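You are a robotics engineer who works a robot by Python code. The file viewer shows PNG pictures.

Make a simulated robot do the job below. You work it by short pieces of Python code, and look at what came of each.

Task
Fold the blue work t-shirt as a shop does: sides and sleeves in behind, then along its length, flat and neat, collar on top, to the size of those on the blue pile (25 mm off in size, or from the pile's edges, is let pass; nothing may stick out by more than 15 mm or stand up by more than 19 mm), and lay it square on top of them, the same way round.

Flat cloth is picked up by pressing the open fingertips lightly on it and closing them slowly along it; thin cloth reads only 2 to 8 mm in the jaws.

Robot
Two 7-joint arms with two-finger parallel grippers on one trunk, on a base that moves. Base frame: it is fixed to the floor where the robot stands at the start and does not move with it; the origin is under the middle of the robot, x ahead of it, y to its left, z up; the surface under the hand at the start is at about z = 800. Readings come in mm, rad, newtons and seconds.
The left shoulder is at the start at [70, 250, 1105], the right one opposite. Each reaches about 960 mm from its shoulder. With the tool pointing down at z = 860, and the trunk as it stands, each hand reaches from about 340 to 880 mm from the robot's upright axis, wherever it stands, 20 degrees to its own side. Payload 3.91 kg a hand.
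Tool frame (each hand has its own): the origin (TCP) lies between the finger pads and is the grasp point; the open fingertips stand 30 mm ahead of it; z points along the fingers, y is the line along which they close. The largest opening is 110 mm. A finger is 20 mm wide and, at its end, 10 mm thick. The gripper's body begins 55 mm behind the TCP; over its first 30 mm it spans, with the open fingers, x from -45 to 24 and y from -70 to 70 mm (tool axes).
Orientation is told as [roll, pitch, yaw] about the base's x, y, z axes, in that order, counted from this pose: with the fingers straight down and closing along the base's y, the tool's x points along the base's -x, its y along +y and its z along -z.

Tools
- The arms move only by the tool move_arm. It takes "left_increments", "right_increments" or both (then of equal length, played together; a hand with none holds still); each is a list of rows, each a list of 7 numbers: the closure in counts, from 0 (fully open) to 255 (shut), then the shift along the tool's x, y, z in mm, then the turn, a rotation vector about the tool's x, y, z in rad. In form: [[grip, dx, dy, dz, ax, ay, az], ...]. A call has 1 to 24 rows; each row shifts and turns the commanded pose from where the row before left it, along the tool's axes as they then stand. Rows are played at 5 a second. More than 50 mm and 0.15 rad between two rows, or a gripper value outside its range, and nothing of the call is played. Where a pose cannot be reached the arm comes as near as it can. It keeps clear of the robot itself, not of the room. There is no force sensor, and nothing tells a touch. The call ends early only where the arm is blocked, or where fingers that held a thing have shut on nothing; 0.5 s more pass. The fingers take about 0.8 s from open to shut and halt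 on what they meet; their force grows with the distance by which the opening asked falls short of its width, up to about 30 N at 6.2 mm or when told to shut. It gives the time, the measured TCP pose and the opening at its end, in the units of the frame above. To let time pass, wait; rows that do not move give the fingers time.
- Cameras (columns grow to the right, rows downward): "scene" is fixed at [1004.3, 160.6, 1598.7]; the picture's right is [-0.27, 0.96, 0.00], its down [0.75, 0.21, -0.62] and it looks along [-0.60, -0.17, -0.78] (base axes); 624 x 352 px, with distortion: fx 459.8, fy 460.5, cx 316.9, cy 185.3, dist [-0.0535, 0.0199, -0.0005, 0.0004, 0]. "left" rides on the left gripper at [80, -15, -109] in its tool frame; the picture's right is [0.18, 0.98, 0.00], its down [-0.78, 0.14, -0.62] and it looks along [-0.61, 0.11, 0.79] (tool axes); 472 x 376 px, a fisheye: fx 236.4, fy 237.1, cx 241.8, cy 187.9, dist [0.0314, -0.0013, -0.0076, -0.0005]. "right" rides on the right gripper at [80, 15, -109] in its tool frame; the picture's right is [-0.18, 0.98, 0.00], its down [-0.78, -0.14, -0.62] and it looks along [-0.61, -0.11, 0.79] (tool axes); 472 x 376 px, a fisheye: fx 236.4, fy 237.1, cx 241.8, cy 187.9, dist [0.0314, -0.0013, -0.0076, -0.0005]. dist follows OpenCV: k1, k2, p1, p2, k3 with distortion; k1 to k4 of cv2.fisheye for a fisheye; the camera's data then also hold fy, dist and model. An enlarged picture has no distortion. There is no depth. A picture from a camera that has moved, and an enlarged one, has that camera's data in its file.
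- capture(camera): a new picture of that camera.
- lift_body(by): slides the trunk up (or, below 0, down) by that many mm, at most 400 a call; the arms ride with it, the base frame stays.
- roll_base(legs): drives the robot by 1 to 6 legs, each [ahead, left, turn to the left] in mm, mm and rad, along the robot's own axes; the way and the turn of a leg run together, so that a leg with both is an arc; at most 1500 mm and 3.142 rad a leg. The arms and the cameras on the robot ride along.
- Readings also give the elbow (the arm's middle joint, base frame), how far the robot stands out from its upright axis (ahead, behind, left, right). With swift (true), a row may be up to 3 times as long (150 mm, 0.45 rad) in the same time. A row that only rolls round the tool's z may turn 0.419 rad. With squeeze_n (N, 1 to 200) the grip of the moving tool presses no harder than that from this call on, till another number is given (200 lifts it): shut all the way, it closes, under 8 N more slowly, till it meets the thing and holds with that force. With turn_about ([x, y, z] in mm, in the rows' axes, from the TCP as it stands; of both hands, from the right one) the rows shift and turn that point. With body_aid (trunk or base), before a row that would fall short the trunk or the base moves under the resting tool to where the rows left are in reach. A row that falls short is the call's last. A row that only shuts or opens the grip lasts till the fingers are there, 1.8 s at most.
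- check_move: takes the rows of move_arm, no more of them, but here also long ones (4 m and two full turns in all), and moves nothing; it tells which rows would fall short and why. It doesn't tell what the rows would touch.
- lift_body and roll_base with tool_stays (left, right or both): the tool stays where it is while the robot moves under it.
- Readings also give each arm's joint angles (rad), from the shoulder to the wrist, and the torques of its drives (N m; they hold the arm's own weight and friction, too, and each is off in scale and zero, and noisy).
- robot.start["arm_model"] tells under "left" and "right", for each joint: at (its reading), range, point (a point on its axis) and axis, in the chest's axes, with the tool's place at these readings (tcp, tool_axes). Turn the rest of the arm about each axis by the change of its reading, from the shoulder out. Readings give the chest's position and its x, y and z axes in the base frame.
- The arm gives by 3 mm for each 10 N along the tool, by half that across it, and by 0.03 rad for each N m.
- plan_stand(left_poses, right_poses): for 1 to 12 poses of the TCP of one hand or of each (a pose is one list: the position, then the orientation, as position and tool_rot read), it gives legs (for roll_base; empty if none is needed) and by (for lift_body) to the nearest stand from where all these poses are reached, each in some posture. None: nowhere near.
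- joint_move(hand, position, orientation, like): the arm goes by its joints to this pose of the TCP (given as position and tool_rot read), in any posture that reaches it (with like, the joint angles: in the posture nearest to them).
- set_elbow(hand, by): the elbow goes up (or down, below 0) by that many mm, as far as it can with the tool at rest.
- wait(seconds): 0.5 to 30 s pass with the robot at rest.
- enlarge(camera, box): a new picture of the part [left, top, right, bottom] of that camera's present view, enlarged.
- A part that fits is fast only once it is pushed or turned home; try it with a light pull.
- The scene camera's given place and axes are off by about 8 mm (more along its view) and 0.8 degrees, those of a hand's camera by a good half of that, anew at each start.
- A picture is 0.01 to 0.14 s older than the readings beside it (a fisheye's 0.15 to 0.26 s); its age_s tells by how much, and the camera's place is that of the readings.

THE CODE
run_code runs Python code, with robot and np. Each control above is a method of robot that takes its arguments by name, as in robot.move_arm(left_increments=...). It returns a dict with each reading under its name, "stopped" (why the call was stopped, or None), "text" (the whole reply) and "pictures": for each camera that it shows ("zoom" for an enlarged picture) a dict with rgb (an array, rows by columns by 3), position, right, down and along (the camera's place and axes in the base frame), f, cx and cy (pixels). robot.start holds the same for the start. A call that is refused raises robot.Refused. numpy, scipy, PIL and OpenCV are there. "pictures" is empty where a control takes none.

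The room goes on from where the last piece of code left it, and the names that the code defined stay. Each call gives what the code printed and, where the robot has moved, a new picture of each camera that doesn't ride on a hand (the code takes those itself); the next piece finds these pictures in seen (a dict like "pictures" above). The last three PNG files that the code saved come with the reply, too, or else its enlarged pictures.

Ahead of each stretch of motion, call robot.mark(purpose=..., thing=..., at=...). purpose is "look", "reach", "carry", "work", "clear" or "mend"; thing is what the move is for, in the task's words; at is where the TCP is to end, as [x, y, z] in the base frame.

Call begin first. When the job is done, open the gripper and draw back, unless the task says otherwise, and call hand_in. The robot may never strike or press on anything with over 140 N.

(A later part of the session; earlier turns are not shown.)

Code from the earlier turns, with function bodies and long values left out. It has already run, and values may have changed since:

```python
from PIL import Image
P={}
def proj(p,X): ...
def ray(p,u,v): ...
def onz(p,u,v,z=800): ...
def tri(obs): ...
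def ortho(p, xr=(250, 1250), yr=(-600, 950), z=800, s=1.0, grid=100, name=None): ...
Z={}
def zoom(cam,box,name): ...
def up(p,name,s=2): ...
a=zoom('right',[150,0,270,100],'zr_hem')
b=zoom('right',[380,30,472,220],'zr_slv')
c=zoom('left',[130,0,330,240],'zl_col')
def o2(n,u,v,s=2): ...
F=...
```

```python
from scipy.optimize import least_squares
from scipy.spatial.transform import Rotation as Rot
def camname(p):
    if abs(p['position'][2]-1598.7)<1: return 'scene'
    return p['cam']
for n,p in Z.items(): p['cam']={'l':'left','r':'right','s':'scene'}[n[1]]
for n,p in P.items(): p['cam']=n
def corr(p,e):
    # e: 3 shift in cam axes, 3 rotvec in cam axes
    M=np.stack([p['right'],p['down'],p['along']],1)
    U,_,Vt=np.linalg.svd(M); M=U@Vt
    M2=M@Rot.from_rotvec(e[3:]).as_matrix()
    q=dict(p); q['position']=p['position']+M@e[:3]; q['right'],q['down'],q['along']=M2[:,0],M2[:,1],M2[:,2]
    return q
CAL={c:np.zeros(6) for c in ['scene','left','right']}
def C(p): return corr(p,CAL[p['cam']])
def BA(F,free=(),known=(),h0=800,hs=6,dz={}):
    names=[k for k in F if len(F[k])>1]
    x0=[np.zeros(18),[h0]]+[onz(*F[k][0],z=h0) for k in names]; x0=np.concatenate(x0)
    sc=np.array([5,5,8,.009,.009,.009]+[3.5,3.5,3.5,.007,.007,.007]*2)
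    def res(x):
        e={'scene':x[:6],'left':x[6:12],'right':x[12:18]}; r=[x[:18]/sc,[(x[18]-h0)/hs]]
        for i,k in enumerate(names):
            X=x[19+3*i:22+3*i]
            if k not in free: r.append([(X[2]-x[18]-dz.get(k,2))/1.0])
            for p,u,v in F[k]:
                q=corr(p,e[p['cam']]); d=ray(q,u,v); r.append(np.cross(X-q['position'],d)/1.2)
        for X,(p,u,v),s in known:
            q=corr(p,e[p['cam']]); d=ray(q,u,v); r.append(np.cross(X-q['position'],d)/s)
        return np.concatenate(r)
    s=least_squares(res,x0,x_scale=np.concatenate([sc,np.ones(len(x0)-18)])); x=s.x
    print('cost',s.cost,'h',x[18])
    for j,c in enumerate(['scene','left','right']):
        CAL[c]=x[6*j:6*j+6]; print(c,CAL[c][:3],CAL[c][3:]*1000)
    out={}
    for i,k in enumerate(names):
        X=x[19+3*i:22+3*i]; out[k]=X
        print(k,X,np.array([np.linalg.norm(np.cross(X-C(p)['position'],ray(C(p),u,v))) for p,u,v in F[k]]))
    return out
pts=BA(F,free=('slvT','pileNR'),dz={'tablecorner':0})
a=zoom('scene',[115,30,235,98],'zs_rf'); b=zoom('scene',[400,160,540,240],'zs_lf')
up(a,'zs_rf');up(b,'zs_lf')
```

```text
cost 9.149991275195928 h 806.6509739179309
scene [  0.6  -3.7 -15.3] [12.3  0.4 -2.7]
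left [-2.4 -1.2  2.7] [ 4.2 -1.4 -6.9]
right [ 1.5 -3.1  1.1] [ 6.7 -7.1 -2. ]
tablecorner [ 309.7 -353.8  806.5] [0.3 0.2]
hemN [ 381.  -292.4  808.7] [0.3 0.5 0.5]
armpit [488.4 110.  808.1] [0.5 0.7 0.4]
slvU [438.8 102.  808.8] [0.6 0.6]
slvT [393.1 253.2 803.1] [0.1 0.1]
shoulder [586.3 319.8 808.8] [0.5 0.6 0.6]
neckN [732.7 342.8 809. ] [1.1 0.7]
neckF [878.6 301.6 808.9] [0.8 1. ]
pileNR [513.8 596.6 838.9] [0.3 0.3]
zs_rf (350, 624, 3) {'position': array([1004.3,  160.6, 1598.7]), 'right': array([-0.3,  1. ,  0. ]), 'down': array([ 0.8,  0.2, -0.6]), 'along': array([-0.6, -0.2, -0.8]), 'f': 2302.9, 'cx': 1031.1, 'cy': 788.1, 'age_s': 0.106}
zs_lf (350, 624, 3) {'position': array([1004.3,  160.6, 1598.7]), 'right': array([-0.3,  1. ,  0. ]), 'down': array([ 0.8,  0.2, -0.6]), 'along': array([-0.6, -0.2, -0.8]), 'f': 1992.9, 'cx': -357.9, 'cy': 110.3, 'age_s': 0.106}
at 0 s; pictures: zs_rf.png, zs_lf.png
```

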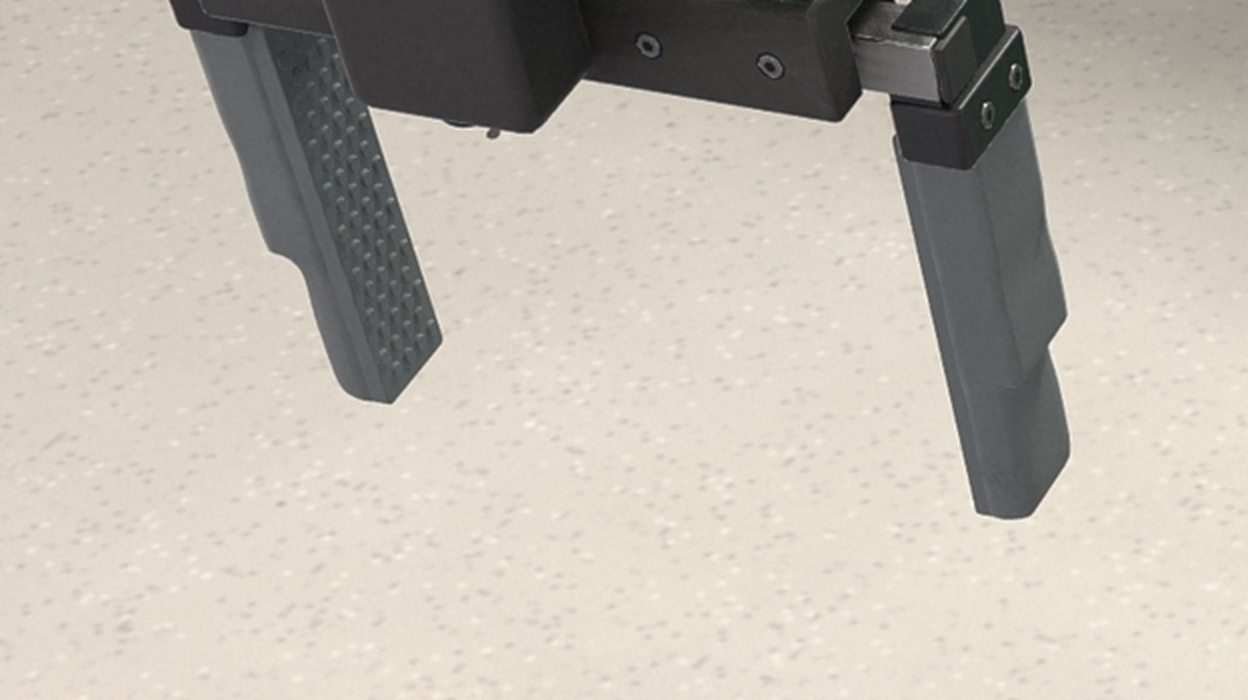

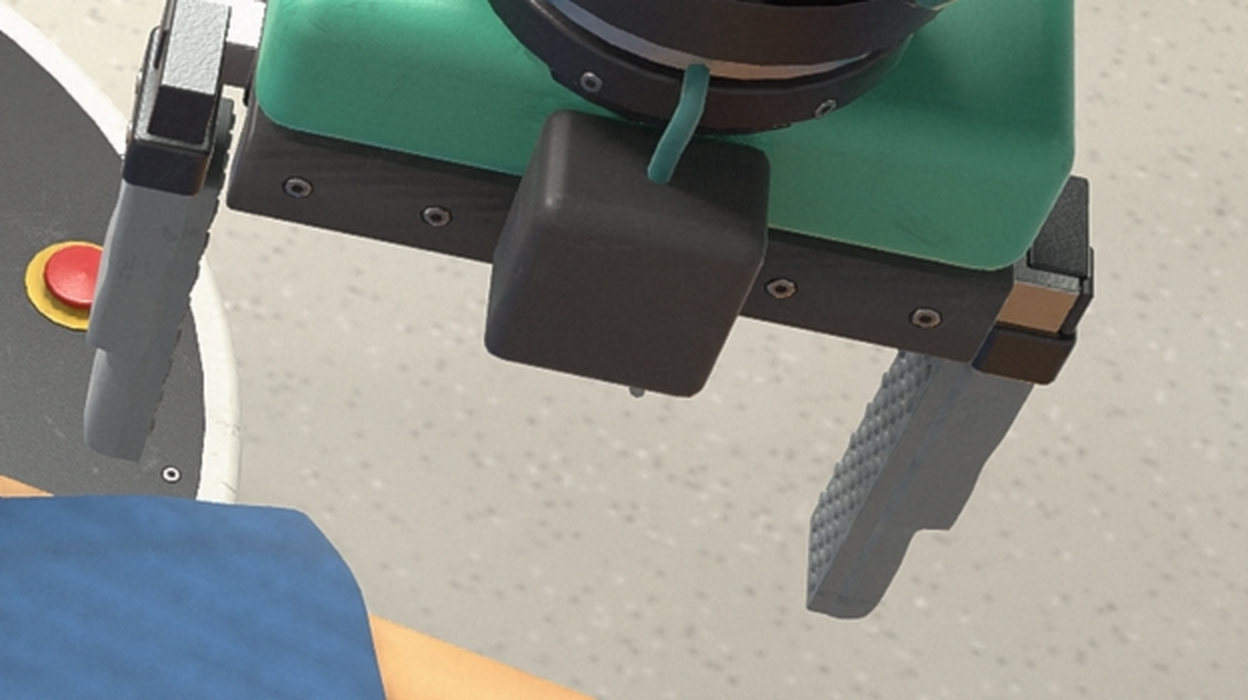

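```python
for n,p in Z.items(): p['cam']={'l':'left','r':'right','s':'scene'}[n[1]]
R0=np.diag([-1.,1,-1])
def Rtool(rpy): return Rot.from_euler('xyz',rpy).as_matrix()@R0
st=robot.start
def tp(h,x,r=st): return np.array(r[h+'_position'])+Rtool(r[h+'_tool_rot'])@np.array(x,float)
def oP(c,u,v): return (P[c],(u+.5)/2-.5,(v+.5)/2-.5)
known=[(tp('right',[-10,-55,30]),o2('zs_rf',392,404),4),(tp('right',[10,-55,30]),o2('zs_rf',443,340),4),(tp('right',[-10,55,30]),o2('zs_rf',977,515),4),
 (tp('left',[-10,-55,30]),o2('zs_lf',140,461),4),(tp('left',[-10,55,30]),o2('zs_lf',807,608),4),(tp('left',[10,55,30]),o2('zs_lf',810,520),4),
 (tp('left',[10,-55,30]),o2('zl_col',262,592),1),(tp('left',[-10,-55,30]),o2('zl_col',266,672),1),(tp('left',[10,55,30]),o2('zl_col',806,686),1),(tp('left',[-10,55,30]),o2('zl_col',771,755),1),
 (tp('right',[10,-55,30]),oP('right',307,312),1),(tp('right',[-10,-55,30]),oP('right',328,356),1),(tp('right',[10,55,30]),oP('right',651,256),1),(tp('right',[-10,55,30]),oP('right',653,305),1)]
pts=BA(F,free=('slvT','pileNR'),dz={'tablecorner':0},known=known)
for X,(p,u,v),s in known:
    q=C(p); d=ray(q,u,v); print(p['cam'],X, (X-q['position'])-d*((X-q['position'])@d))
hemF=onz(C(Z['zs_far']),*o2('zs_far',227,586)[1:],z=pts['hemN'][2]); print(hemF)
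ortho(C(Z['zl_pile']),xr=(430,1000),yr=(500,950),z=pts['pileNR'][2],s=1.6,grid=50,name='op.png');
```

```text
cost 28.49583063798584 h 801.0631083889066
scene [  1.6  -1.3 -18.9] [ 4.8 -2.4 -4.2]
left [-0.7 -0.8 11.7] [ -0.2  -0.8 -10.5]
right [ 2.8  2.1 11.6] [ 8.8 -2.9 -5.8]
tablecorner [ 320.1 -354.1  800.9] [0.4 0.3]
hemN [ 391.1 -292.3  803.2] [0.4 0.4 0.6]
armpit [496.4 111.7 802.3] [0.9 0.7 1.3]
slvU [447.  103.  803.2] [0.6 0.5]
slvT [400.5 254.6 797.4] [0.4 0.4]
shoulder [593.4 322.2 803.1] [0.5 0.8 0.9]
neckN [739.7 345.8 803.4] [1.2 0.9]
neckF [886.1 305.2 803.2] [0.8 1. ]
pileNR [519.4 600.  831.7] [0.4 0.4]
scene [ 448.4 -303.4 1110.4] [ 0.2 -0.9  0.7]
scene [ 428.4 -303.4 1110.3] [-0.4 -0.4  0.8]
scene [ 448.6 -193.4 1110.7] [ 0.6 -3.   1.4]
scene [ 589.   199.7 1052.5] [-0.4  1.3  0.4]
scene [ 589.5  309.7 1052.9] [-0.2 -0.6 -0. ]
scene [ 569.5  309.8 1052.9] [-1.1 -0.5  0.7]
left [ 569.   199.8 1052.5] [-0.9  1.  -0.7]
left [ 589.   199.7 1052.5] [0.7 1.1 0.1]
left [ 569.5  309.8 1052.9] [-0.5 -0.6 -0.6]
left [ 589.5  309.7 1052.9] [ 0.7 -0.8  0. ]
right [ 428.4 -303.4 1110.3] [-0.6  0.9 -0.8]
right [ 448.4 -303.4 1110.4] [0.7 0.5 0.2]
right [ 428.6 -193.4 1110.6] [-0.4 -0.2 -0.2]
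right [ 448.6 -193.4 1110.7] [ 1.6 -1.3  0.6]
[ 873.  -421.9  803.2]
at 0 s; pictures: op.png
```

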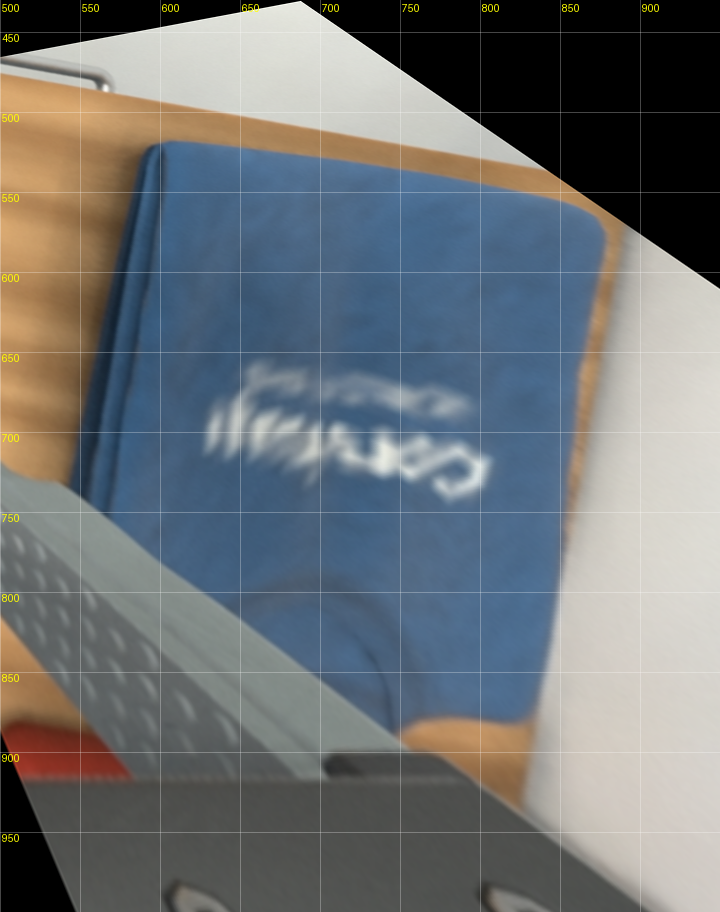

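```python
hemN=pts['hemN']; O=(hemN+hemF)/2; O[2]=0
V=hemF-hemN; V[2]=0; V/=np.linalg.norm(V); U=np.array([-V[1],V[0],0]); Zv=np.array([0,0,1.])
yawS=np.arctan2(V[1],V[0]); print(O,V*1000,np.degrees(yawS))
def S(u,v,z): return O+u*U+v*V+z*Zv
def uv(X): d=np.array(X)-O; return np.array([d@U,d@V,X[2]])
for k in pts: print(k,uv(pts[k]))
def Rax(ax,a): return Rot.from_rotvec(np.array(ax,float)/np.linalg.norm(ax)*a).as_matrix()
def Ryaw(y): return Rax(Zv,y)@R0
def rpy(R): return Rot.from_matrix(R@R0.T).as_euler('xyz')
def g_of(w): return float(np.clip(round(255*(1-w/110)),0,255))
CMD={h:[np.array(st[h+'_position'],float),Rtool(st[h+'_tool_rot']),0.] for h in ['left','right']}
LAST=st
def rows(h,poses,start=None):
    p,R,_=start or CMD[h]; out=[]
    for q,Q,g in poses:
        out.append([float(g)]+[float(x) for x in R.T@(q-p)]+[float(x) for x in Rot.from_matrix(R.T@Q).as_rotvec()]); p,R=q,Q
    return out
def slerp(A,B,t): return A@Rot.from_rotvec(t*Rot.from_matrix(A.T@B).as_rotvec()).as_matrix()
def ease(n,a=0.25):
    t=(np.arange(n)+.5)/n; w=np.minimum(1,np.minimum(t,1-t)/a+0.15); return np.cumsum(w)/w.sum()
def bez(pts,t):
    P_=[np.array(p,float) for p in pts]
    while len(P_)>1: P_=[(1-t)*a+t*b for a,b in zip(P_,P_[1:])]
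    return P_[0]
def path(start,end,n,via=(),a=0.25,rfrac=(0,1),gfrac=(0,1)):
    p,R,g=start; q,Q,g2=end; ctl=[p]+list(via)+[q]
    ts=np.linspace(0,1,200); c=np.array([bez(ctl,t) for t in ts]); L=np.r_[0,np.cumsum(np.linalg.norm(np.diff(c,axis=0),axis=1))]
    out=[]
    for s in ease(n,a):
        t=np.interp(s*L[-1],L,ts) if L[-1]>1e-6 else s
        f=lambda fr: np.clip((s-fr[0])/(fr[1]-fr[0]),0,1)
        out.append((bez(ctl,t),slerp(R,Q,f(rfrac)),round(g+(g2-g)*f(gfrac))))
    return out
def lim(rs): rs=np.array(rs); return round(np.linalg.norm(rs[:,1:4],axis=1).max(),1),round(np.linalg.norm(rs[:,4:],axis=1).max(),3)
def report(r):
    for h in ['left','right']:
        p=np.array(r[h+'_position']); e=Rot.from_matrix(Rtool(r[h+'_tool_rot'])@CMD[h][1].T).as_rotvec()
        print(h,'pos',p,'err',p-CMD[h][0],'roterr(mrad)',e*1000,'grip',r[h+'_grip_width'],'elbow',r[h+'_elbow'])
        print('    q',r[h+'_joint angles'],'tq',r[h+'_joint torques'])
    print('clock',r['clock'],'stopped',r['stopped'],'base',r['robot x, y, heading'],'chest',r['chest position'])
def go(left=None,right=None,quiet=False,**kw):
    global LAST
    a={}
    if left: a['left_increments']=rows('left',left)
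    if right: a['right_increments']=rows('right',right)
    r=robot.move_arm(**a,**kw); LAST=r
    if left: CMD['left']=list(left[-1])
    if right: CMD['right']=list(right[-1])
    if not quiet or r['stopped']: report(r)
    if r['stopped']: print(r['text'])
    return r
def chk(left=None,right=None):
    a={}
    if left: a['left_increments']=rows('left',left)
    if right: a['right_increments']=rows('right',right)
    r=robot.check_move(**a); print(r['text']); return r
def at(pt,R,g,off=(0,0,30)): return (np.array(pt,float)-R@np.array(off,float),R,g)
H=801.
Rs=Ryaw(yawS)
def foldpath(u,v0,vf,z0,z1,R_0,tilt,n,hk=0.85,off=(-10,0,30),g=255):
    # the pad's corner 'off' swings from v0 over the line v=vf
    out=[]; r=vf-v0; sg=np.sign(r)
    for s in ease(n,0.2):
        th=np.pi*s
        pt=S(u,vf-r*np.cos(th),z0+(z1-z0)*s+abs(r)*hk*np.sin(th))
        out.append(at(pt,Rax(U,sg*tilt*s)@R_0,g,off))
    return out
gR=at(S(32,-242,H+2),Rs,g_of(40)); gL=at(S(515,-343,H+2),Rs,g_of(44))
fR=foldpath(50,-232,-142,H+2,H+10,Rs,np.radians(50),20); fL=foldpath(515,-333,-142,H+2,H+10,Rs,np.radians(50),20)
print(gR[0],gL[0],fR[-1][0],fL[-1][0],fL[-1][1][:,2]*1000)
chk(left=[gL]+fL,right=[gR]+fR);
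```

```text
[ 632.1 -357.1    0. ] [ 965.7 -259.7    0. ] -15.054228859497204
tablecorner [ -78.1 -302.   800.9]
hemN [  -0.  -249.5  803.2]
armpit [ 417.5 -252.8  802.3]
slvU [ 396.2 -298.2  803.2]
slvT [ 530.6 -382.5  797.4]
shoulder [ 646.  -213.8  803.1]
neckN [706.7 -78.6 803.4]
neckF [705.6  73.3 803.2]
pileNR [ 895.1 -357.4  831.7]
[ 406.7 -263.4  833. ] [434.6 229.3 833. ] [ 610.8 -299.6  837.9] [829.1 123.2 837.9] [-739.8  199.  -642.8]
left hand would fall short: row 14, 15, 16, 17, 18, 19, 20, 21 (row 14: joint 3, 6 at its end (1 is at the shoulder); short by 11.0 mm and 0.017 rad; no clear posture reaches the last pose from here; it does with the base 300.0 mm ahead and 0.0 to the left; with body_aid the robot looks for a place from which the rows are in reach)
at 0 s; pictures: scene
```

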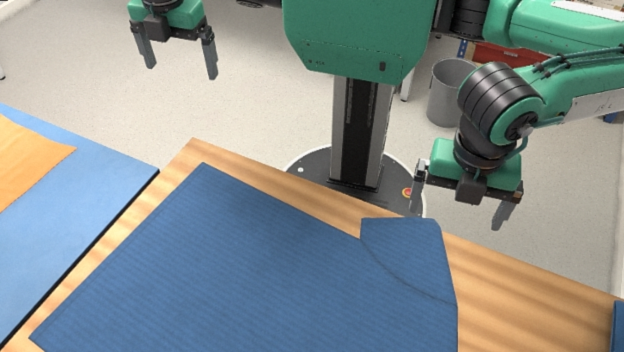

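```python
AM=st['arm_model']
def rodr(a,t):
    K=np.array([[0,-a[2],a[1]],[a[2],0,-a[0]],[-a[1],a[0],0]]); return np.eye(3)+np.sin(t)*K+(1-np.cos(t))*K@K
KM={h:dict(ax=np.array(AM[h]['axis'])/np.linalg.norm(AM[h]['axis'],axis=1)[:,None],pt=np.array(AM[h]['point']),at=np.array(AM[h]['at']),rg=np.array(AM[h]['range']),tcp=np.array(AM[h]['tcp']),R=np.array(AM[h]['tool_axes']).T) for h in AM}
def fk(h,q):
    m=KM[h]; R=np.eye(3); t=np.zeros(3); ps=[]; axs=[]
    for i in range(7):
        ps.append(R@m['pt'][i]+t); axs.append(R@m['ax'][i])
        Ri=rodr(m['ax'][i],q[i]-m['at'][i]); ti=m['pt'][i]-Ri@m['pt'][i]
        t=R@ti+t; R=R@Ri
    return R@m['tcp']+t,R@m['R'],np.array(ps),np.array(axs)
def chestT(b):  # b=(x,y,heading,chest z)
    Rb=Rax(Zv,b[2]); return Rb,np.array([b[0],b[1],b[3]])+Rb@np.array([4.,0,0])
def ik(h,b,p,R,q0,it=60,mg=0.05):
    Rb,tb=chestT(b); p=Rb.T@(p-tb); R=Rb.T@R; q=np.array(q0,float); rg=KM[h]['rg']
    for k in range(it):
        x,Q,ps,axs=fk(h,q)
        e=np.r_[(p-x)/300,Rot.from_matrix(R@Q.T).as_rotvec()]
        if np.linalg.norm(e)<3e-4: break
        J=np.vstack([np.cross(axs,x-ps).T/300,axs.T]); w=np.ones(7)
        for rep in range(3):
            Jw=J*w; dq=w*(Jw.T@np.linalg.solve(Jw@Jw.T+1e-3*np.eye(6),e))
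            hit=((q<=rg[:,0]+mg+1e-9)&(dq<0))|((q>=rg[:,1]-mg-1e-9)&(dq>0))
            if not hit.any(): break
            w[hit]=0
        dq*=min(1,0.3/(np.abs(dq).max()+1e-12)); q=np.clip(q+dq,rg[:,0]+mg,rg[:,1]-mg)
    x,Q,ps,axs=fk(h,q)
    return q,np.linalg.norm(p-x),np.linalg.norm(Rot.from_matrix(R@Q.T).as_rotvec()),ps@Rb.T+tb
def track(h,b,poses,q0,show=False):
    q=q0; worst=0; E=[]
    for p,R,g in poses:
        q,ep,er,ps=ik(h,b,p,R,q); worst=max(worst,ep+er*200); E.append(ps)
        if show: print(np.round(q,2).tolist(),round(ep,1),round(er,3),'elbow',ps[3],'wrist',ps[5])
    return worst,q,np.array(E)
Q0={h:np.array(st[h+'_joint angles']) for h in AM}
B0=(0,0,0,1105)
# table frame
tc=pts['tablecorner']; e2=onz(C(Z['zs_pile']),623,163,z=H); e3=onz(C(Z['zs_slv']),*o2('zs_slv',1247,338)[1:],z=H)
print(tc,e2,e3)
Bv=e2-tc; Bv[2]=0; Bv/=np.linalg.norm(Bv); Av=np.array([Bv[1],-Bv[0],0]); yawT=np.arctan2(Av[1],Av[0]); print(np.degrees(yawT))
def T(a,b,z=0): return np.array([tc[0],tc[1],z])+a*Av+b*Bv
def ab(X): d=np.array(X)[:2]-tc[:2]; return np.array([d@Av[:2],d@Bv[:2]]+list(X[2:3]))
print('robot',ab([0,0]))
for nm,u,v in [('wallL1',471,205),('wallL2',285,330),('wallL3',180,402)]: print(nm,ab(onz(C(Z['zl_pile']),u,v,z=H)))
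print('back',ab(onz(C(Z['zr_red']),200,308,z=H)),'red',ab(onz(C(Z['zr_red']),234,303,z=H)),ab(onz(C(Z['zr_red']),400,161,z=H)))
print('pile',[ab(np.array(x)) for x in [(519,600,832),(745,568,832),(570,880,832),(880,830,832),(888,748,832)]])
for z in [1105,1050,1200]:
  for fw in [0,100,150,200]:
    b=(fw,0,0,z); s=''
    for tl in [0,20,30,40,50]:
        f=foldpath(515,-333,-142,H+2,H+10,Rs,np.radians(tl),8); w,_,_=track('left',b,[gL]+f,Q0['left'])
        f=foldpath(50,-232,-142,H+2,H+10,Rs,np.radians(tl),8); w2,_,_=track('right',b,[gR]+f,Q0['right'])
        s+=' %d:%.0f/%.0f'%(tl,w,w2)
    print(z,fw,s)
```

```text
[ 320.1 -354.1  800.9] [500.5 674.5 801. ] [456.  425.7 801. ]
-9.945079310131456
robot [-376.5  293.4]
wallL1 [  25.6 1323.1  801. ]
wallL2 [ 241.9 1329.9  801. ]
wallL3 [ 436.7 1339.7  801. ]
back [733.3 934.1 801. ] red [720.  976.9 801. ] [429.9 974.5 801. ]
pile [array([ 31.1, 974.1, 832. ]), array([259.3, 981.6, 832. ]), array([  33. , 1258.7,  832. ]), array([ 347., 1263.,  832.]), array([ 369. , 1183.6,  832. ])]
1105 0  0:0/0 20:62/0 30:101/0 40:145/0 50:168/0
1105 100  0:22/45 20:18/45 30:18/45 40:31/45 50:75/45
1105 150  0:72/93 20:67/93 30:66/93 40:66/93 50:66/93
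1105 200  0:121/141 20:116/140 30:114/140 40:114/140 50:114/140
1050 0  0:0/0 20:58/0 30:101/0 40:125/0 50:166/0
1050 100  0:29/58 20:29/58 30:29/58 40:31/58 50:78/58
1050 150  0:79/108 20:79/108 30:79/108 40:79/108 50:79/108
1050 200  0:129/158 20:129/158 30:129/158 40:129/158 50:129/158
1200 0  0:0/0 20:77/0 30:118/0 40:160/0 50:203/0
1200 100  0:0/6 20:0/0 30:81/0 40:58/0 50:86/0
1200 150  0:35/51 20:30/42 30:28/40 40:26/40 50:39/40
1200 200  0:78/95 20:73/82 30:71/80 40:69/78 50:67/77
at 0 s; pictures: none, as the robot has not moved
```

```python
a=zoom('scene',[250,0,470,220],'zs_trunk'); a['cam']='scene'; up(a,'zs_trunk')
b=zoom('right',[160,0,330,40],'zr_base'); b['cam']='right'; up(b,'zr_base')
```

```text
zs_trunk (350, 624, 3) {'position': array([1004.3,  160.6, 1598.7]), 'right': array([-0.3,  1. ,  0. ]), 'down': array([ 0.8,  0.2, -0.6]), 'along': array([-0.6, -0.2, -0.8]), 'f': 724.7, 'cx': 243.0, 'cy': 295.1, 'age_s': 0.106}
zr_base (472, 472, 3) {'position': array([ 357.2, -234.8, 1248.8]), 'right': array([0.2, 1. , 0. ]), 'down': array([ 0.8, -0.1,  0.6]), 'along': array([ 0.6, -0.1, -0.8]), 'f': 497.7, 'cx': 225.8, 'cy': 673.4, 'age_s': 0.203}
at 0 s; pictures: zs_trunk.png, zr_base.png
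```

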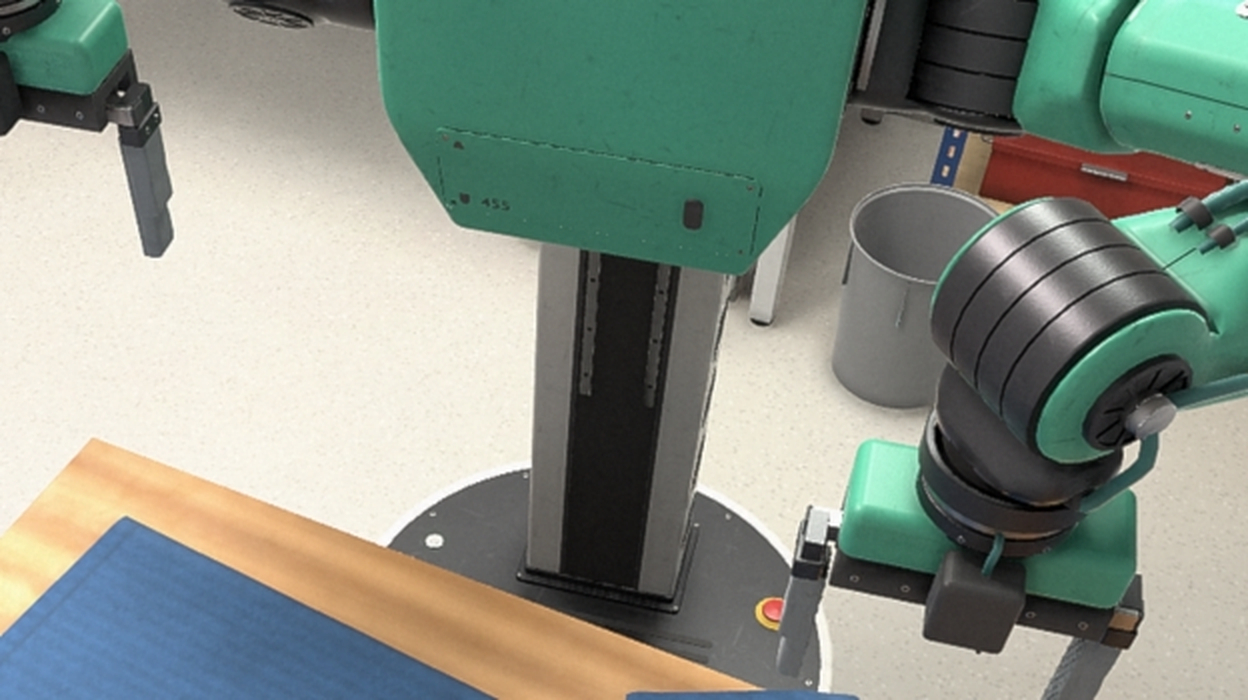

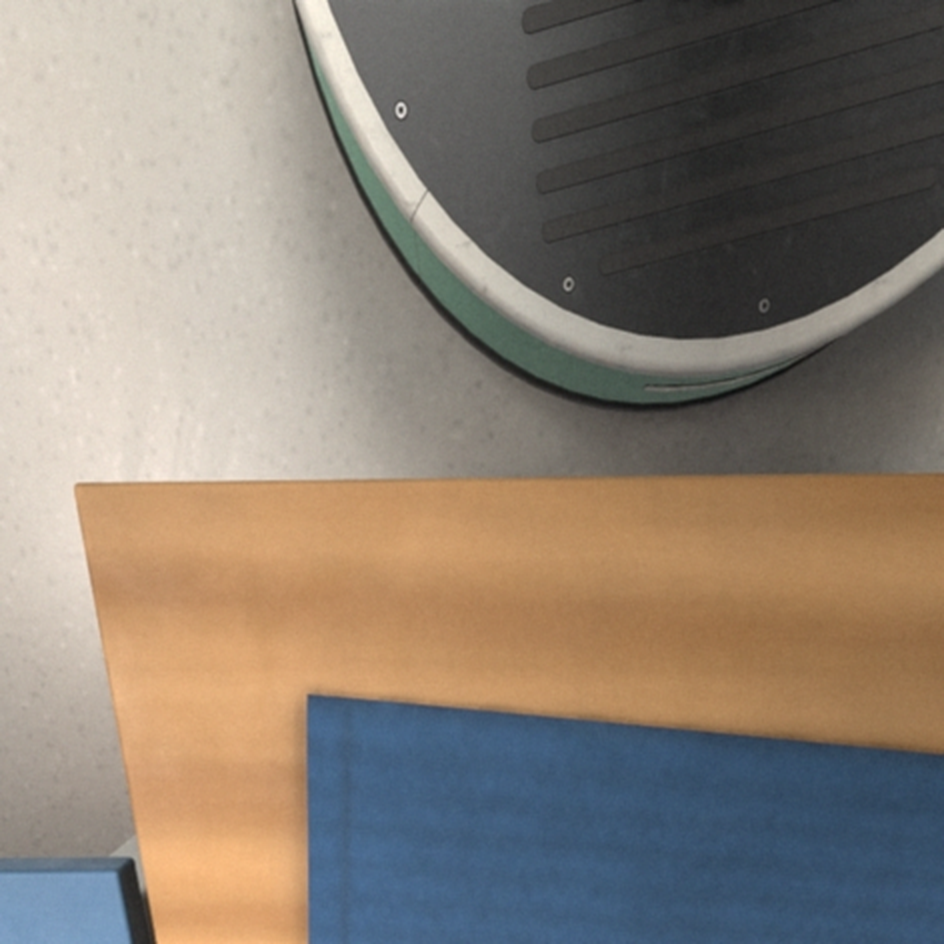

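```python
def sym(o1,o2_):
    p=C(o1[0]); d1=ray(p,*o1[1:]); d2=ray(p,*o2_[1:])
    f=lambda x: np.r_[np.cross(np.array([x[0],-x[1],x[2]])-p['position'],d1),np.cross(np.array([x[0],x[1],x[2]])-p['position'],d2)]
    s=least_squares(f,[100,80,900]); return s.x,s.cost
print('chest bottom',sym(o2('zs_trunk',462,226),o2('zs_trunk',742,274)))
print('panel top',sym(o2('zs_trunk',440,127),o2('zs_trunk',762,178)))
print('col foot',sym(o2('zs_trunk',527,568),o2('zs_trunk',675,597)))
print(tri([(C(Z['zs_trunk']),)+o2('zs_trunk',517,577)[1:],(C(Z['zr_slv']),)+o2('zr_slv',128,102)[1:]]))
print(tri([(C(Z['zs_trunk']),)+o2('zs_trunk',678,612)[1:],(C(Z['zr_slv']),)+o2('zr_slv',295,42)[1:]]))
# far fold reach
def farposes(tl0,tl1):
    Ra=Rax(U,-np.radians(tl0))@Rs
    a=[at(S(32,242,H+2),Ra,0)]+foldpath(50,232,142,H+2,H+10,Ra,np.radians(tl1-tl0),8,off=(10,0,30))
    b=[at(S(510,358,H+2),Ra,0)]+foldpath(510,348,142,H+2,H+10,Ra,np.radians(tl1-tl0),8,off=(10,0,30))
    return a,b
a,b_=farposes(0,50); print(a[-1][1][:,2]*1000,a[0][0],b_[0][0],a[-1][0],b_[-1][0])
nR=foldpath(50,-232,-142,H+2,H+10,Rs,np.radians(50),8)[3:]; nL=foldpath(515,-333,-142,H+2,H+10,Rs,np.radians(50),8)[3:]
for z in [1105,1200]:
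 for aa in [-200,-150,-100,-50]:
  for hd in [-10,-25]:
    X=T(aa,360); b=(X[0],X[1],np.radians(hd),z); s=''
    for t0,t1 in [(0,30),(0,50),(20,50)]:
        a,b_=farposes(t0,t1); s+=' | %d-%d: %.0f/%.0f'%(t0,t1,track('left',b,b_,Q0['left'])[0],track('right',b,a,Q0['right'])[0])
    s+='  near: %.0f/%.0f'%(track('left',b,nL,Q0['left'])[0],track('right',b,nR,Q0['right'])[0])
    print(z,aa,hd,s)
```

```text
chest bottom (array([108.5, 111.8, 900.4]), np.float64(0.40074539562013045))
panel top (array([ 144.5,  116.2, 1012.3]), np.float64(0.6170351380354102))
col foot (array([-61.6,  89.1, 288.4]), np.float64(3.4379140253263074))
(array([-54. , -99.3, 274.5]), [np.float64(0.2719939201862313), np.float64(0.2719939201862984)])
(array([-54.1,  96.6, 275.9]), [np.float64(0.9757878405907708), np.float64(0.9757878405908365)])
[ 739.8 -199.  -642.8] [ 874.1 -389.1  833. ] [1110.2   42.4  833. ] [ 679.3 -318.   837.9] [686.7 156.3 837.9]
1105 -200 -10  | 0-30: 456/0 | 0-50: 531/2 | 20-50: 7/2  near: 0/0
1105 -200 -25  | 0-30: 520/0 | 0-50: 594/0 | 20-50: 72/0  near: 0/0
1105 -150 -10  | 0-30: 505/0 | 0-50: 55/14 | 20-50: 57/14  near: 0/0
1105 -150 -25  | 0-30: 75/0 | 0-50: 118/0 | 20-50: 118/0  near: 0/0
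1105 -100 -10  | 0-30: 59/0 | 0-50: 104/36 | 20-50: 105/36  near: 0/10
1105 -100 -25  | 0-30: 126/0 | 0-50: 153/8 | 20-50: 157/8  near: 25/0
1105 -50 -10  | 0-30: 110/36 | 0-50: 149/83 | 20-50: 149/83  near: 9/62
1105 -50 -25  | 0-30: 177/0 | 0-50: 203/21 | 20-50: 201/21  near: 77/0
1200 -200 -10  | 0-30: 96/0 | 0-50: 497/42 | 20-50: 502/38  near: 0/0
1200 -200 -25  | 0-30: 492/3 | 0-50: 557/49 | 20-50: 15/20  near: 0/0
1200 -150 -10  | 0-30: 478/0 | 0-50: 545/51 | 20-50: 0/51  near: 0/0
1200 -150 -25  | 0-30: 31/0 | 0-50: 57/44 | 20-50: 64/31  near: 0/0
1200 -100 -10  | 0-30: 18/0 | 0-50: 42/65 | 20-50: 49/65  near: 0/0
1200 -100 -25  | 0-30: 74/0 | 0-50: 106/43 | 20-50: 108/43  near: 31/0
1200 -50 -10  | 0-30: 61/0 | 0-50: 91/80 | 20-50: 95/80  near: 16/35
1200 -50 -25  | 0-30: 115/0 | 0-50: 149/56 | 20-50: 140/56  near: 82/0
at 0 s; pictures: none, as the robot has not moved
```

```python
def curb():
    x,y,hd=LAST['robot x, y, heading']; return (x,y,hd,LAST['chest position'][2])
def virt(poses,b):
    c=curb(); Rb=Rax(Zv,b[2]); Rc=Rax(Zv,c[2]); M=Rc@Rb.T
    return [(M@(p-np.array([b[0],b[1],b[3]]))+np.array([c[0],c[1],c[3]]),M@R,g) for p,R,g in poses]
def vchk(h,poses,b):
    r=robot.check_move(**{h+'_increments':rows(h,virt(poses,b))}); return r['text']
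def stand(a,b,hd,z): X=T(a,b); return (X[0],X[1],np.radians(hd),z)
import re
for z in [1105,1170]:
 for aa,bb,hd in [(-190,380,-10),(-150,340,-10),(-120,320,-10),(-120,340,0),(-150,400,-15)]:
    b=stand(aa,bb,hd,z); print(z,aa,bb,hd)
    for t0,t1 in [(0,40),(12,45)]:
        a,b_=farposes(t0,t1)
        print('    ',t0,t1,'L:',vchk('left',b_,b)[:130],'\n           R:',vchk('right',a,b)[:130])
```

```text
1105 -190 380 -10
     0 40 L: left hand would fall short: row 1, 2, 3 (row 1: the arm is stretched; short by 82.0 mm and 0.017 rad; another posture of the arm r 
           R: every row is in reach
     12 45 L: left hand would fall short: row 1, 2 (row 1: the arm is stretched; short by 31.0 mm and 0.017 rad; another posture of the arm reac 
           R: every row is in reach
1105 -150 340 -10
     0 40 L: left hand would fall short: row 1, 2, 8, 9 (row 1: the arm is stretched; short by 30.0 mm and 0.0 rad; the last pose is in reach w 
           R: every row is in reach
     12 45 L: left hand would fall short: row 8, 9 (row 8: joint 4 at its end (1 is at the shoulder); short by 69.0 mm and 0.07 rad; the last po 
           R: every row is in reach
1105 -120 320 -10
     0 40 L: left hand would fall short: row 8, 9 (row 8: joint 4 at its end (1 is at the shoulder); short by 84.0 mm and 0.105 rad; the last p 
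           R: every row is in reach
     12 45 L: left hand would fall short: row 7, 8, 9 (row 7: joint 4 at its end (1 is at the shoulder); short by 24.0 mm and 0.017 rad; the las 
           R: every row is in reach
1105 -120 340 0
     0 40 L: left hand would fall short: row 1, 2, 8 (row 1: joint 4 at its end (1 is at the shoulder); short by 49.0 mm and 0.035 rad; another 
           R: right hand would fall short: row 8, 9 (row 8: joint 4 at its end (1 is at the shoulder); short by 20.0 mm and 0.052 rad; the last 
     12 45 L: left hand would fall short: row 8, 9 (row 8: joint 4 at its end (1 is at the shoulder); short by 40.0 mm and 0.035 rad; the last p 
           R: right hand would fall short: row 7, 8, 9 (row 7: joint 4 at its end (1 is at the shoulder); short by 7.0 mm and 0.017 rad; the las
1105 -150 400 -15
     0 40 L: left hand would fall short: row 1, 8, 9 (row 1: the arm is stretched; short by 11.0 mm and 0.0 rad; the last pose is in reach with 
           R: every row is in reach
     12 45 L: left hand would fall short: row 7, 8, 9 (row 7: joint 4 at its end (1 is at the shoulder); short by 6.0 mm and 0.0 rad; the last p 
           R: every row is in reach
1170 -190 380 -10
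     0 40 L: left hand would fall short: row 1, 2, 3 (row 1: the arm is stretched; short by 94.0 mm and 0.0 rad; another posture of the arm rea 
           R: every row is in reach
     12 45 L: left hand would fall short: row 1, 2 (row 1: the arm is stretched; short by 45.0 mm and 0.017 rad; another posture of the arm reac 
           R: every row is in reach
1170 -150 340 -10
     0 40 L: left hand would fall short: row 1, 2 (row 1: the arm is stretched; short by 43.0 mm and 0.0 rad; another posture of the arm reache 
           R: every row is in reach
     12 45 L: every row is in reach 
           R: right hand would fall short: row 9 (row 9: joint 5 at its end (1 is at the shoulder); short by 5.0 mm and 0.017 rad; another postu
1170 -120 320 -10
     0 40 L: left hand would fall short: row 1, 8, 9 (row 1: the arm is stretched; short by 3.0 mm and 0.0 rad; the last pose is in reach with  
           R: every row is in reach
     12 45 L: left hand would fall short: row 7, 8, 9 (row 7: joint 4 at its end (1 is at the shoulder); short by 17.0 mm and 0.017 rad; the las 
           R: right hand would fall short: row 9 (row 9: joint 3, 5 at its end (1 is at the shoulder); short by 7.0 mm and 0.017 rad; another po
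1170 -120 340 0
     0 40 L: left hand would fall short: row 1, 2 (row 1: the arm is stretched; short by 63.0 mm and 0.035 rad; another posture of the arm reac 
           R: right hand would fall short: row 9 (row 9: joint 5 at its end (1 is at the shoulder); short by 5.0 mm and 0.017 rad; another postu
     12 45 L: left hand would fall short: row 1 (row 1: the arm is stretched; short by 6.0 mm and 0.0 rad; another posture of the arm reaches th 
           R: right hand would fall short: row 8, 9 (row 8: joint 4, 5 at its end (1 is at the shoulder); short by 12.0 mm and 0.035 rad; anothe
1170 -150 400 -15
     0 40 L: left hand would fall short: row 1, 8 (row 1: the arm is stretched; short by 24.0 mm and 0.0 rad; another posture of the arm reache 
           R: every row is in reach
     12 45 L: left hand would fall short: row 8, 9 (row 8: joint 4 at its end (1 is at the shoulder); short by 67.0 mm and 0.07 rad; another pos 
           R: right hand would fall short: row 9 (row 9: joint 5 at its end (1 is at the shoulder); short by 5.0 mm and 0.017 rad; another postu
at 0 s; pictures: scene
```

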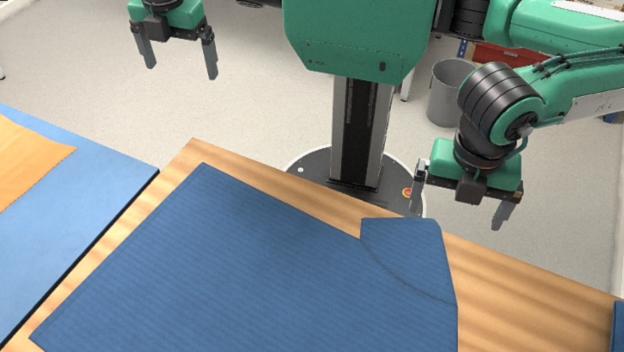

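```python
gR=at(S(32,-242,H+2),Rs,g_of(40)); gL=at(S(515,-343,H+2),Rs,g_of(44))
def upz(P_,dz): return (P_[0]+dz*Zv,P_[1],P_[2])
pR=path(CMD['right'],upz(gR,35),12,via=[gR[0]+150*Zv]); pL=path(CMD['left'],upz(gL,35),12,via=[gL[0]+150*Zv])
print(lim(rows('right',pR)),lim(rows('left',pL)))
robot.mark(purpose='reach',thing='near side and sleeve of the blue t-shirt',at=[float(x) for x in gL[0]])
go(pL,pR)
def cap(c,name=None,s=2):
    p=robot.capture(camera=c)['pictures'][c]; p['cam']=c
    if name: Z[name]=p; up(p,name,s)
    return p
_zoom=zoom
def zoom(cam,box,name,s=2):
    p=robot.enlarge(camera=cam,box=box)['pictures']['zoom']; p['cam']=cam; Z[name]=p; up(p,name,s); return p
zoom('left',[140,40,340,240],'l1'); zoom('right',[140,40,340,240],'r1');
```

```text
(np.float64(27.8), np.float64(0.026)) (np.float64(27.4), np.float64(0.026))
left pos [433.5 229.  868.5] err [-1.1 -0.3  0.5] roterr(mrad) [ 3.2  4.3 -1.3] grip 45.8 elbow [309.0, 571.0, 1131.0]
    q [1.705, 0.976, -1.868, 2.264, 1.51, -1.384, 1.018] tq [22.0, -1.21, 9.84, 0.09, 0.09, -0.27, -0.11]
right pos [ 406.8 -263.3  869. ] err [0.1 0.1 1. ] roterr(mrad) [ 0.  -0.  -0.3] grip 38.9 elbow [268.0, -593.3, 1160.8]
    q [1.892, 1.075, -2.087, 2.344, -1.627, 1.299, -1.639] tq [12.27, -3.33, 5.71, 0.63, 0.09, 0.08, 0.08]
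clock 3.7 stopped None base [0.3, -0.2, 0.0] chest [3.5, -0.3, 1104.8]
at 4 s; pictures: scene, l1.png, r1.png
```

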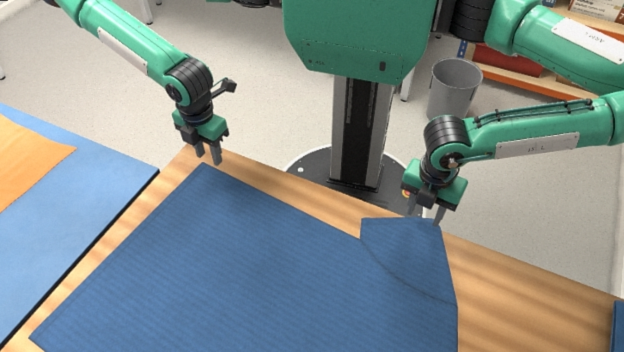

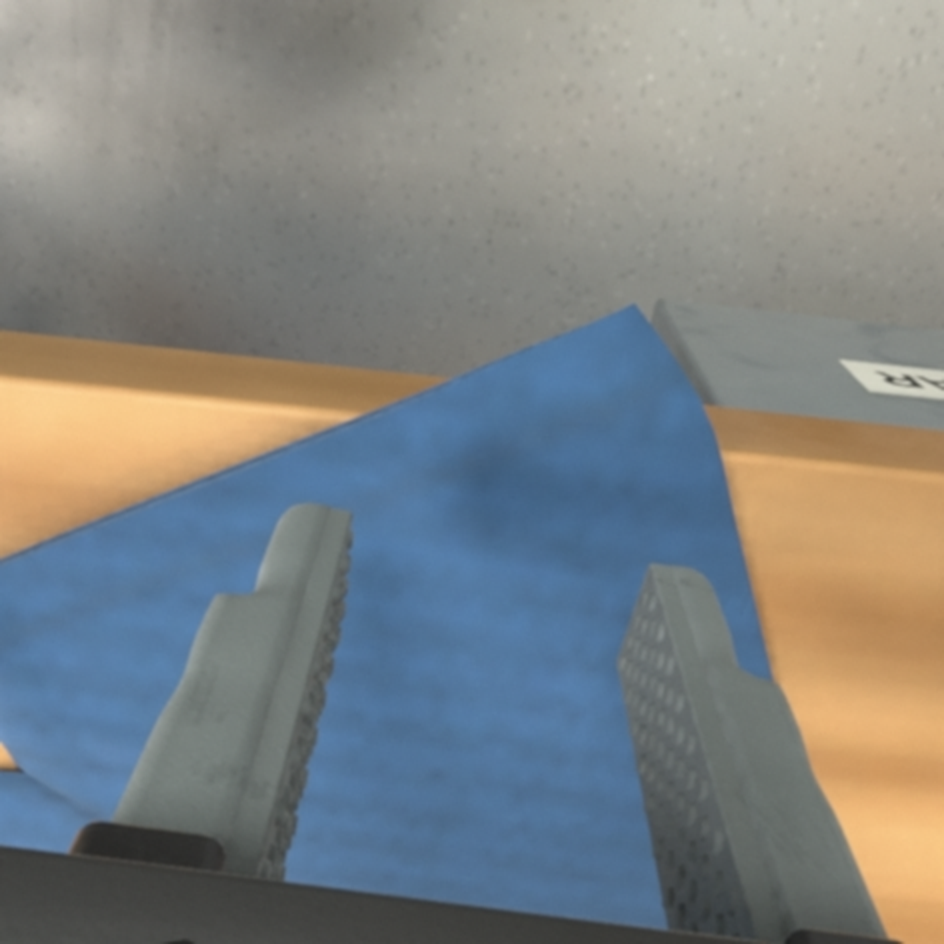

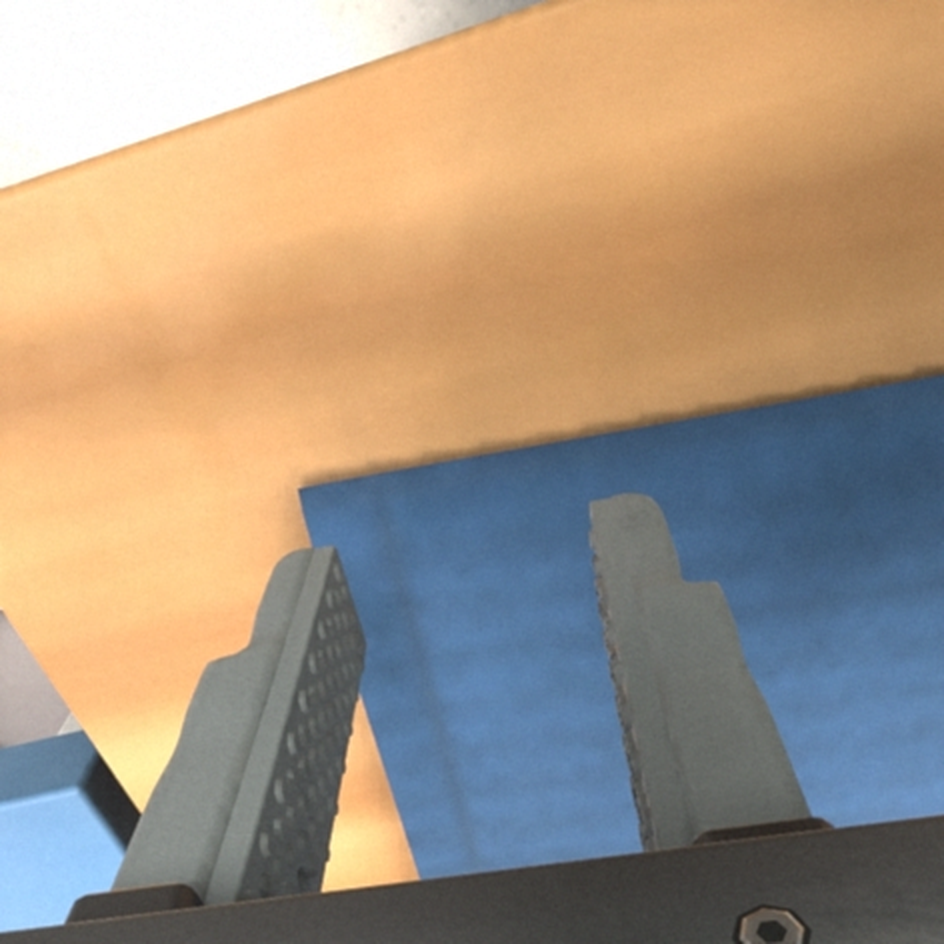

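```python
F['hemN'].append(o2('r1',299,489)); F['armpit'].append(o2('l1',20,770))
F['tip']=[o2('l1',635,304),o2('zr_slv',698,467)]
r=LAST
known2=known+[(tp('left',[10,-22.9,30],r),o2('l1',351,512),1),(tp('left',[10,22.9,30],r),o2('l1',651,564),1),(tp('left',[-10,22.9,30],r),o2('l1',618,664),1),
 (tp('right',[10,-19.5,30],r),o2('r1',335,547),1),(tp('right',[-10,-19.5,30],r),o2('r1',366,645),1),(tp('right',[10,19.5,30],r),o2('r1',589,502),1)]
F2={k:v for k,v in F.items() if k!='slvT'}
pts2=BA(F2,free=('tip','pileNR'),dz={'tablecorner':0},known=known2)
for k in pts2: print(k,uv(pts2[k]))
cap('left','l1f'); cap('right','r1f'); zoom('left',[240,0,472,200],'l1z');
```

```text
cost 33.456552930634054 h 801.4322262668072
scene [  2.4  -1.9 -17.6] [ 4.1 -4.1 -3.7]
left [ 0.  -1.2 11.9] [ -1.1  -3.4 -13.7]
right [ 3.   1.4 11.8] [ 6.  -3.2 -6.6]
tablecorner [ 321.  -354.2  801.3] [0.2 0.1]
hemN [ 392.1 -292.8  803.9] [0.6 0.6 0.5 1.3]
armpit [496.5 110.6 802.5] [0.9 0.5 1.6 0.9]
slvU [447.5 102.  803.6] [0.5 0.4]
shoulder [593.5 321.1 803.4] [0.6 0.8 1.1]
neckN [739.5 344.9 803.7] [1.3 1. ]
neckF [886.1 304.7 803.6] [0.7 0.9]
pileNR [519.3 598.4 830.9] [0.4 0.4]
tip [401.5 255.9 795.6] [0.7 0.7]
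tablecorner [ -78.  -301.1  801.3]
hemN [  -0.2 -248.5  803.9]
armpit [ 416.5 -252.4  802.5]
slvU [ 395.4 -297.5  803.6]
shoulder [ 644.9 -213.4  803.4]
neckN [705.8 -78.6 803.7]
neckF [705.1  73.4 803.6]
pileNR [ 893.5 -357.1  830.9]
tip [ 532.1 -381.9  795.6]
at 4 s; pictures: l1f.png, r1f.png, l1z.png
```

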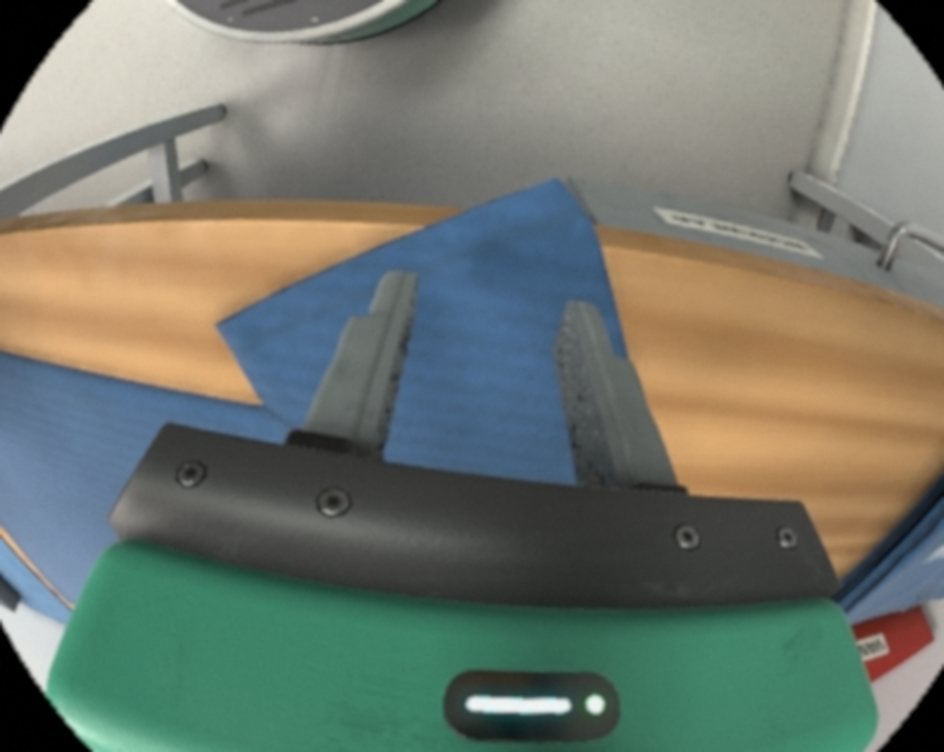

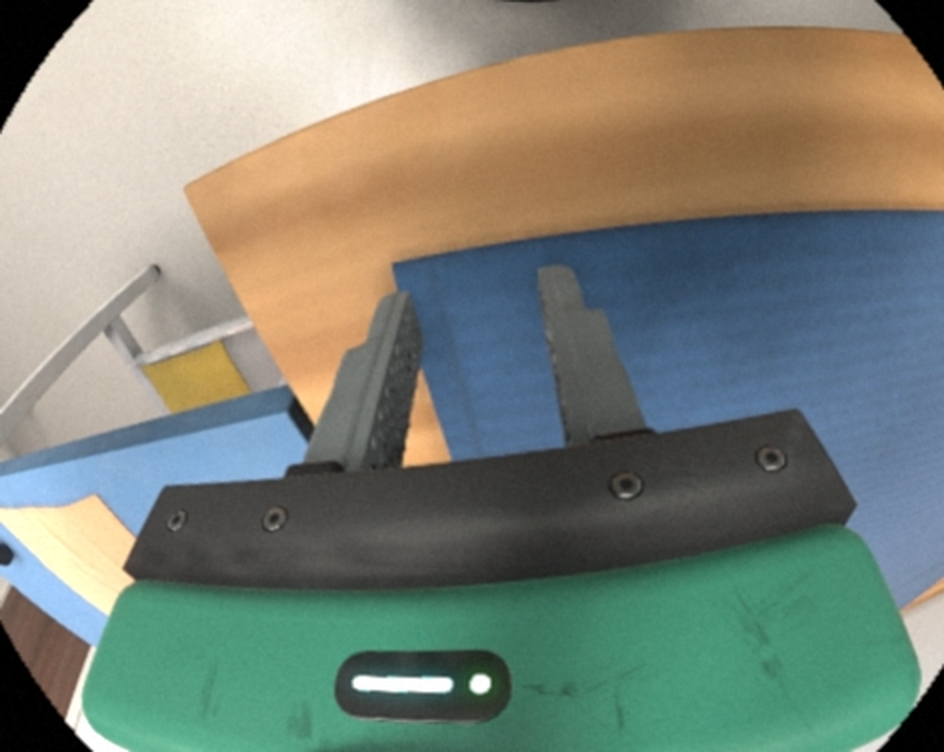

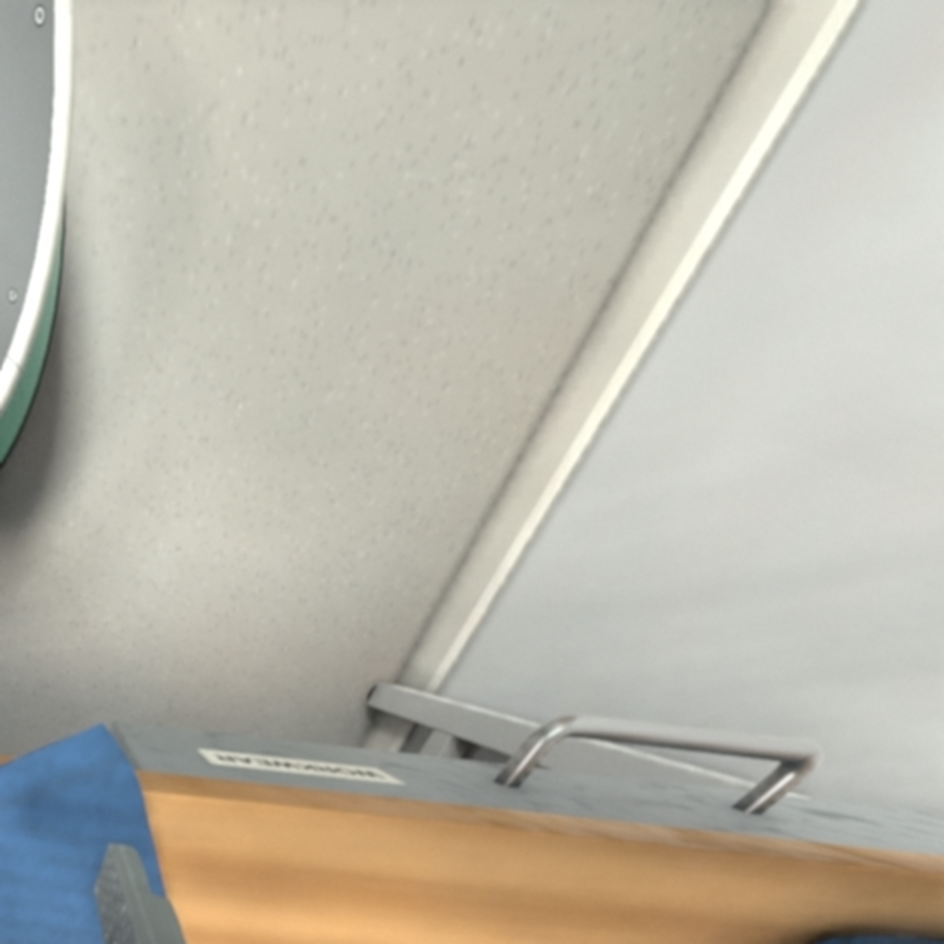

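```python
print('legs',ab(onz(C(Z['l1f']),111,56,z=0)),ab(onz(C(Z['l1f']),397,90,z=0)),ab(onz(C(Z['r1f']),78,135,z=0)))
print('wall',ab(onz(C(Z['l1z']),385,0,z=0)),ab(onz(C(Z['l1z']),205,330,z=0)))
def tq(r,h): return np.array(r[h+'_joint torques'])
r=go(path(CMD['left'],upz(gL,2),4),path(CMD['right'],upz(gR,2),4))
r=go([upz(gL,-1)],[upz(gR,-1)])
```

```text
legs [43.3 35.   0. ] [  48.5 1298.5    0. ] [ 168.5 -804.9    0. ]
wall [-634.9 1319.3    0. ] [ -17.5 1328.4    0. ]
left pos [433.2 229.3 836.1] err [-1.4  0.   1.1] roterr(mrad) [ 0.5  1.9 -0.3] grip 42.7 elbow [310.9, 569.1, 1115.2]
    q [1.639, 0.97, -1.894, 2.25, 1.429, -1.339, 1.026] tq [21.85, -0.53, 9.3, 0.58, 0.15, -0.24, -0.16]
right pos [ 406.  -263.2  836.1] err [-0.7  0.2  1.1] roterr(mrad) [ 0.  -0.  -0.3] grip 38.9 elbow [275.8, -591.0, 1146.1]
    q [1.817, 1.061, -2.114, 2.33, -1.714, 1.251, -1.618] tq [11.78, -2.83, 5.34, 1.59, -0.06, 0.04, 0.11]
clock 5.9 stopped None base [0.3, -0.2, 0.0] chest [3.5, -0.4, 1104.7]
left pos [434.1 229.3 833.8] err [-0.5  0.   1.8] roterr(mrad) [ 0.5  1.9 -0.3] grip 42.7 elbow [311.9, 568.8, 1113.8]
    q [1.634, 0.969, -1.895, 2.246, 1.424, -1.337, 1.025] tq [21.09, -0.73, 8.85, 0.3, 0.08, -0.23, -0.15]
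right pos [ 405.5 -262.9  833.8] err [-1.2  0.5  1.8] roterr(mrad) [0.  0.  0.7] grip 38.9 elbow [277.9, -590.0, 1144.9]
    q [1.812, 1.058, -2.115, 2.33, -1.723, 1.248, -1.614] tq [11.53, -3.78, 4.83, 1.67, 0.02, -0.08, 0.09]
clock 6.4 stopped None base [0.3, -0.2, 0.0] chest [3.4, -0.4, 1104.8]
at 7 s; pictures: scene
```

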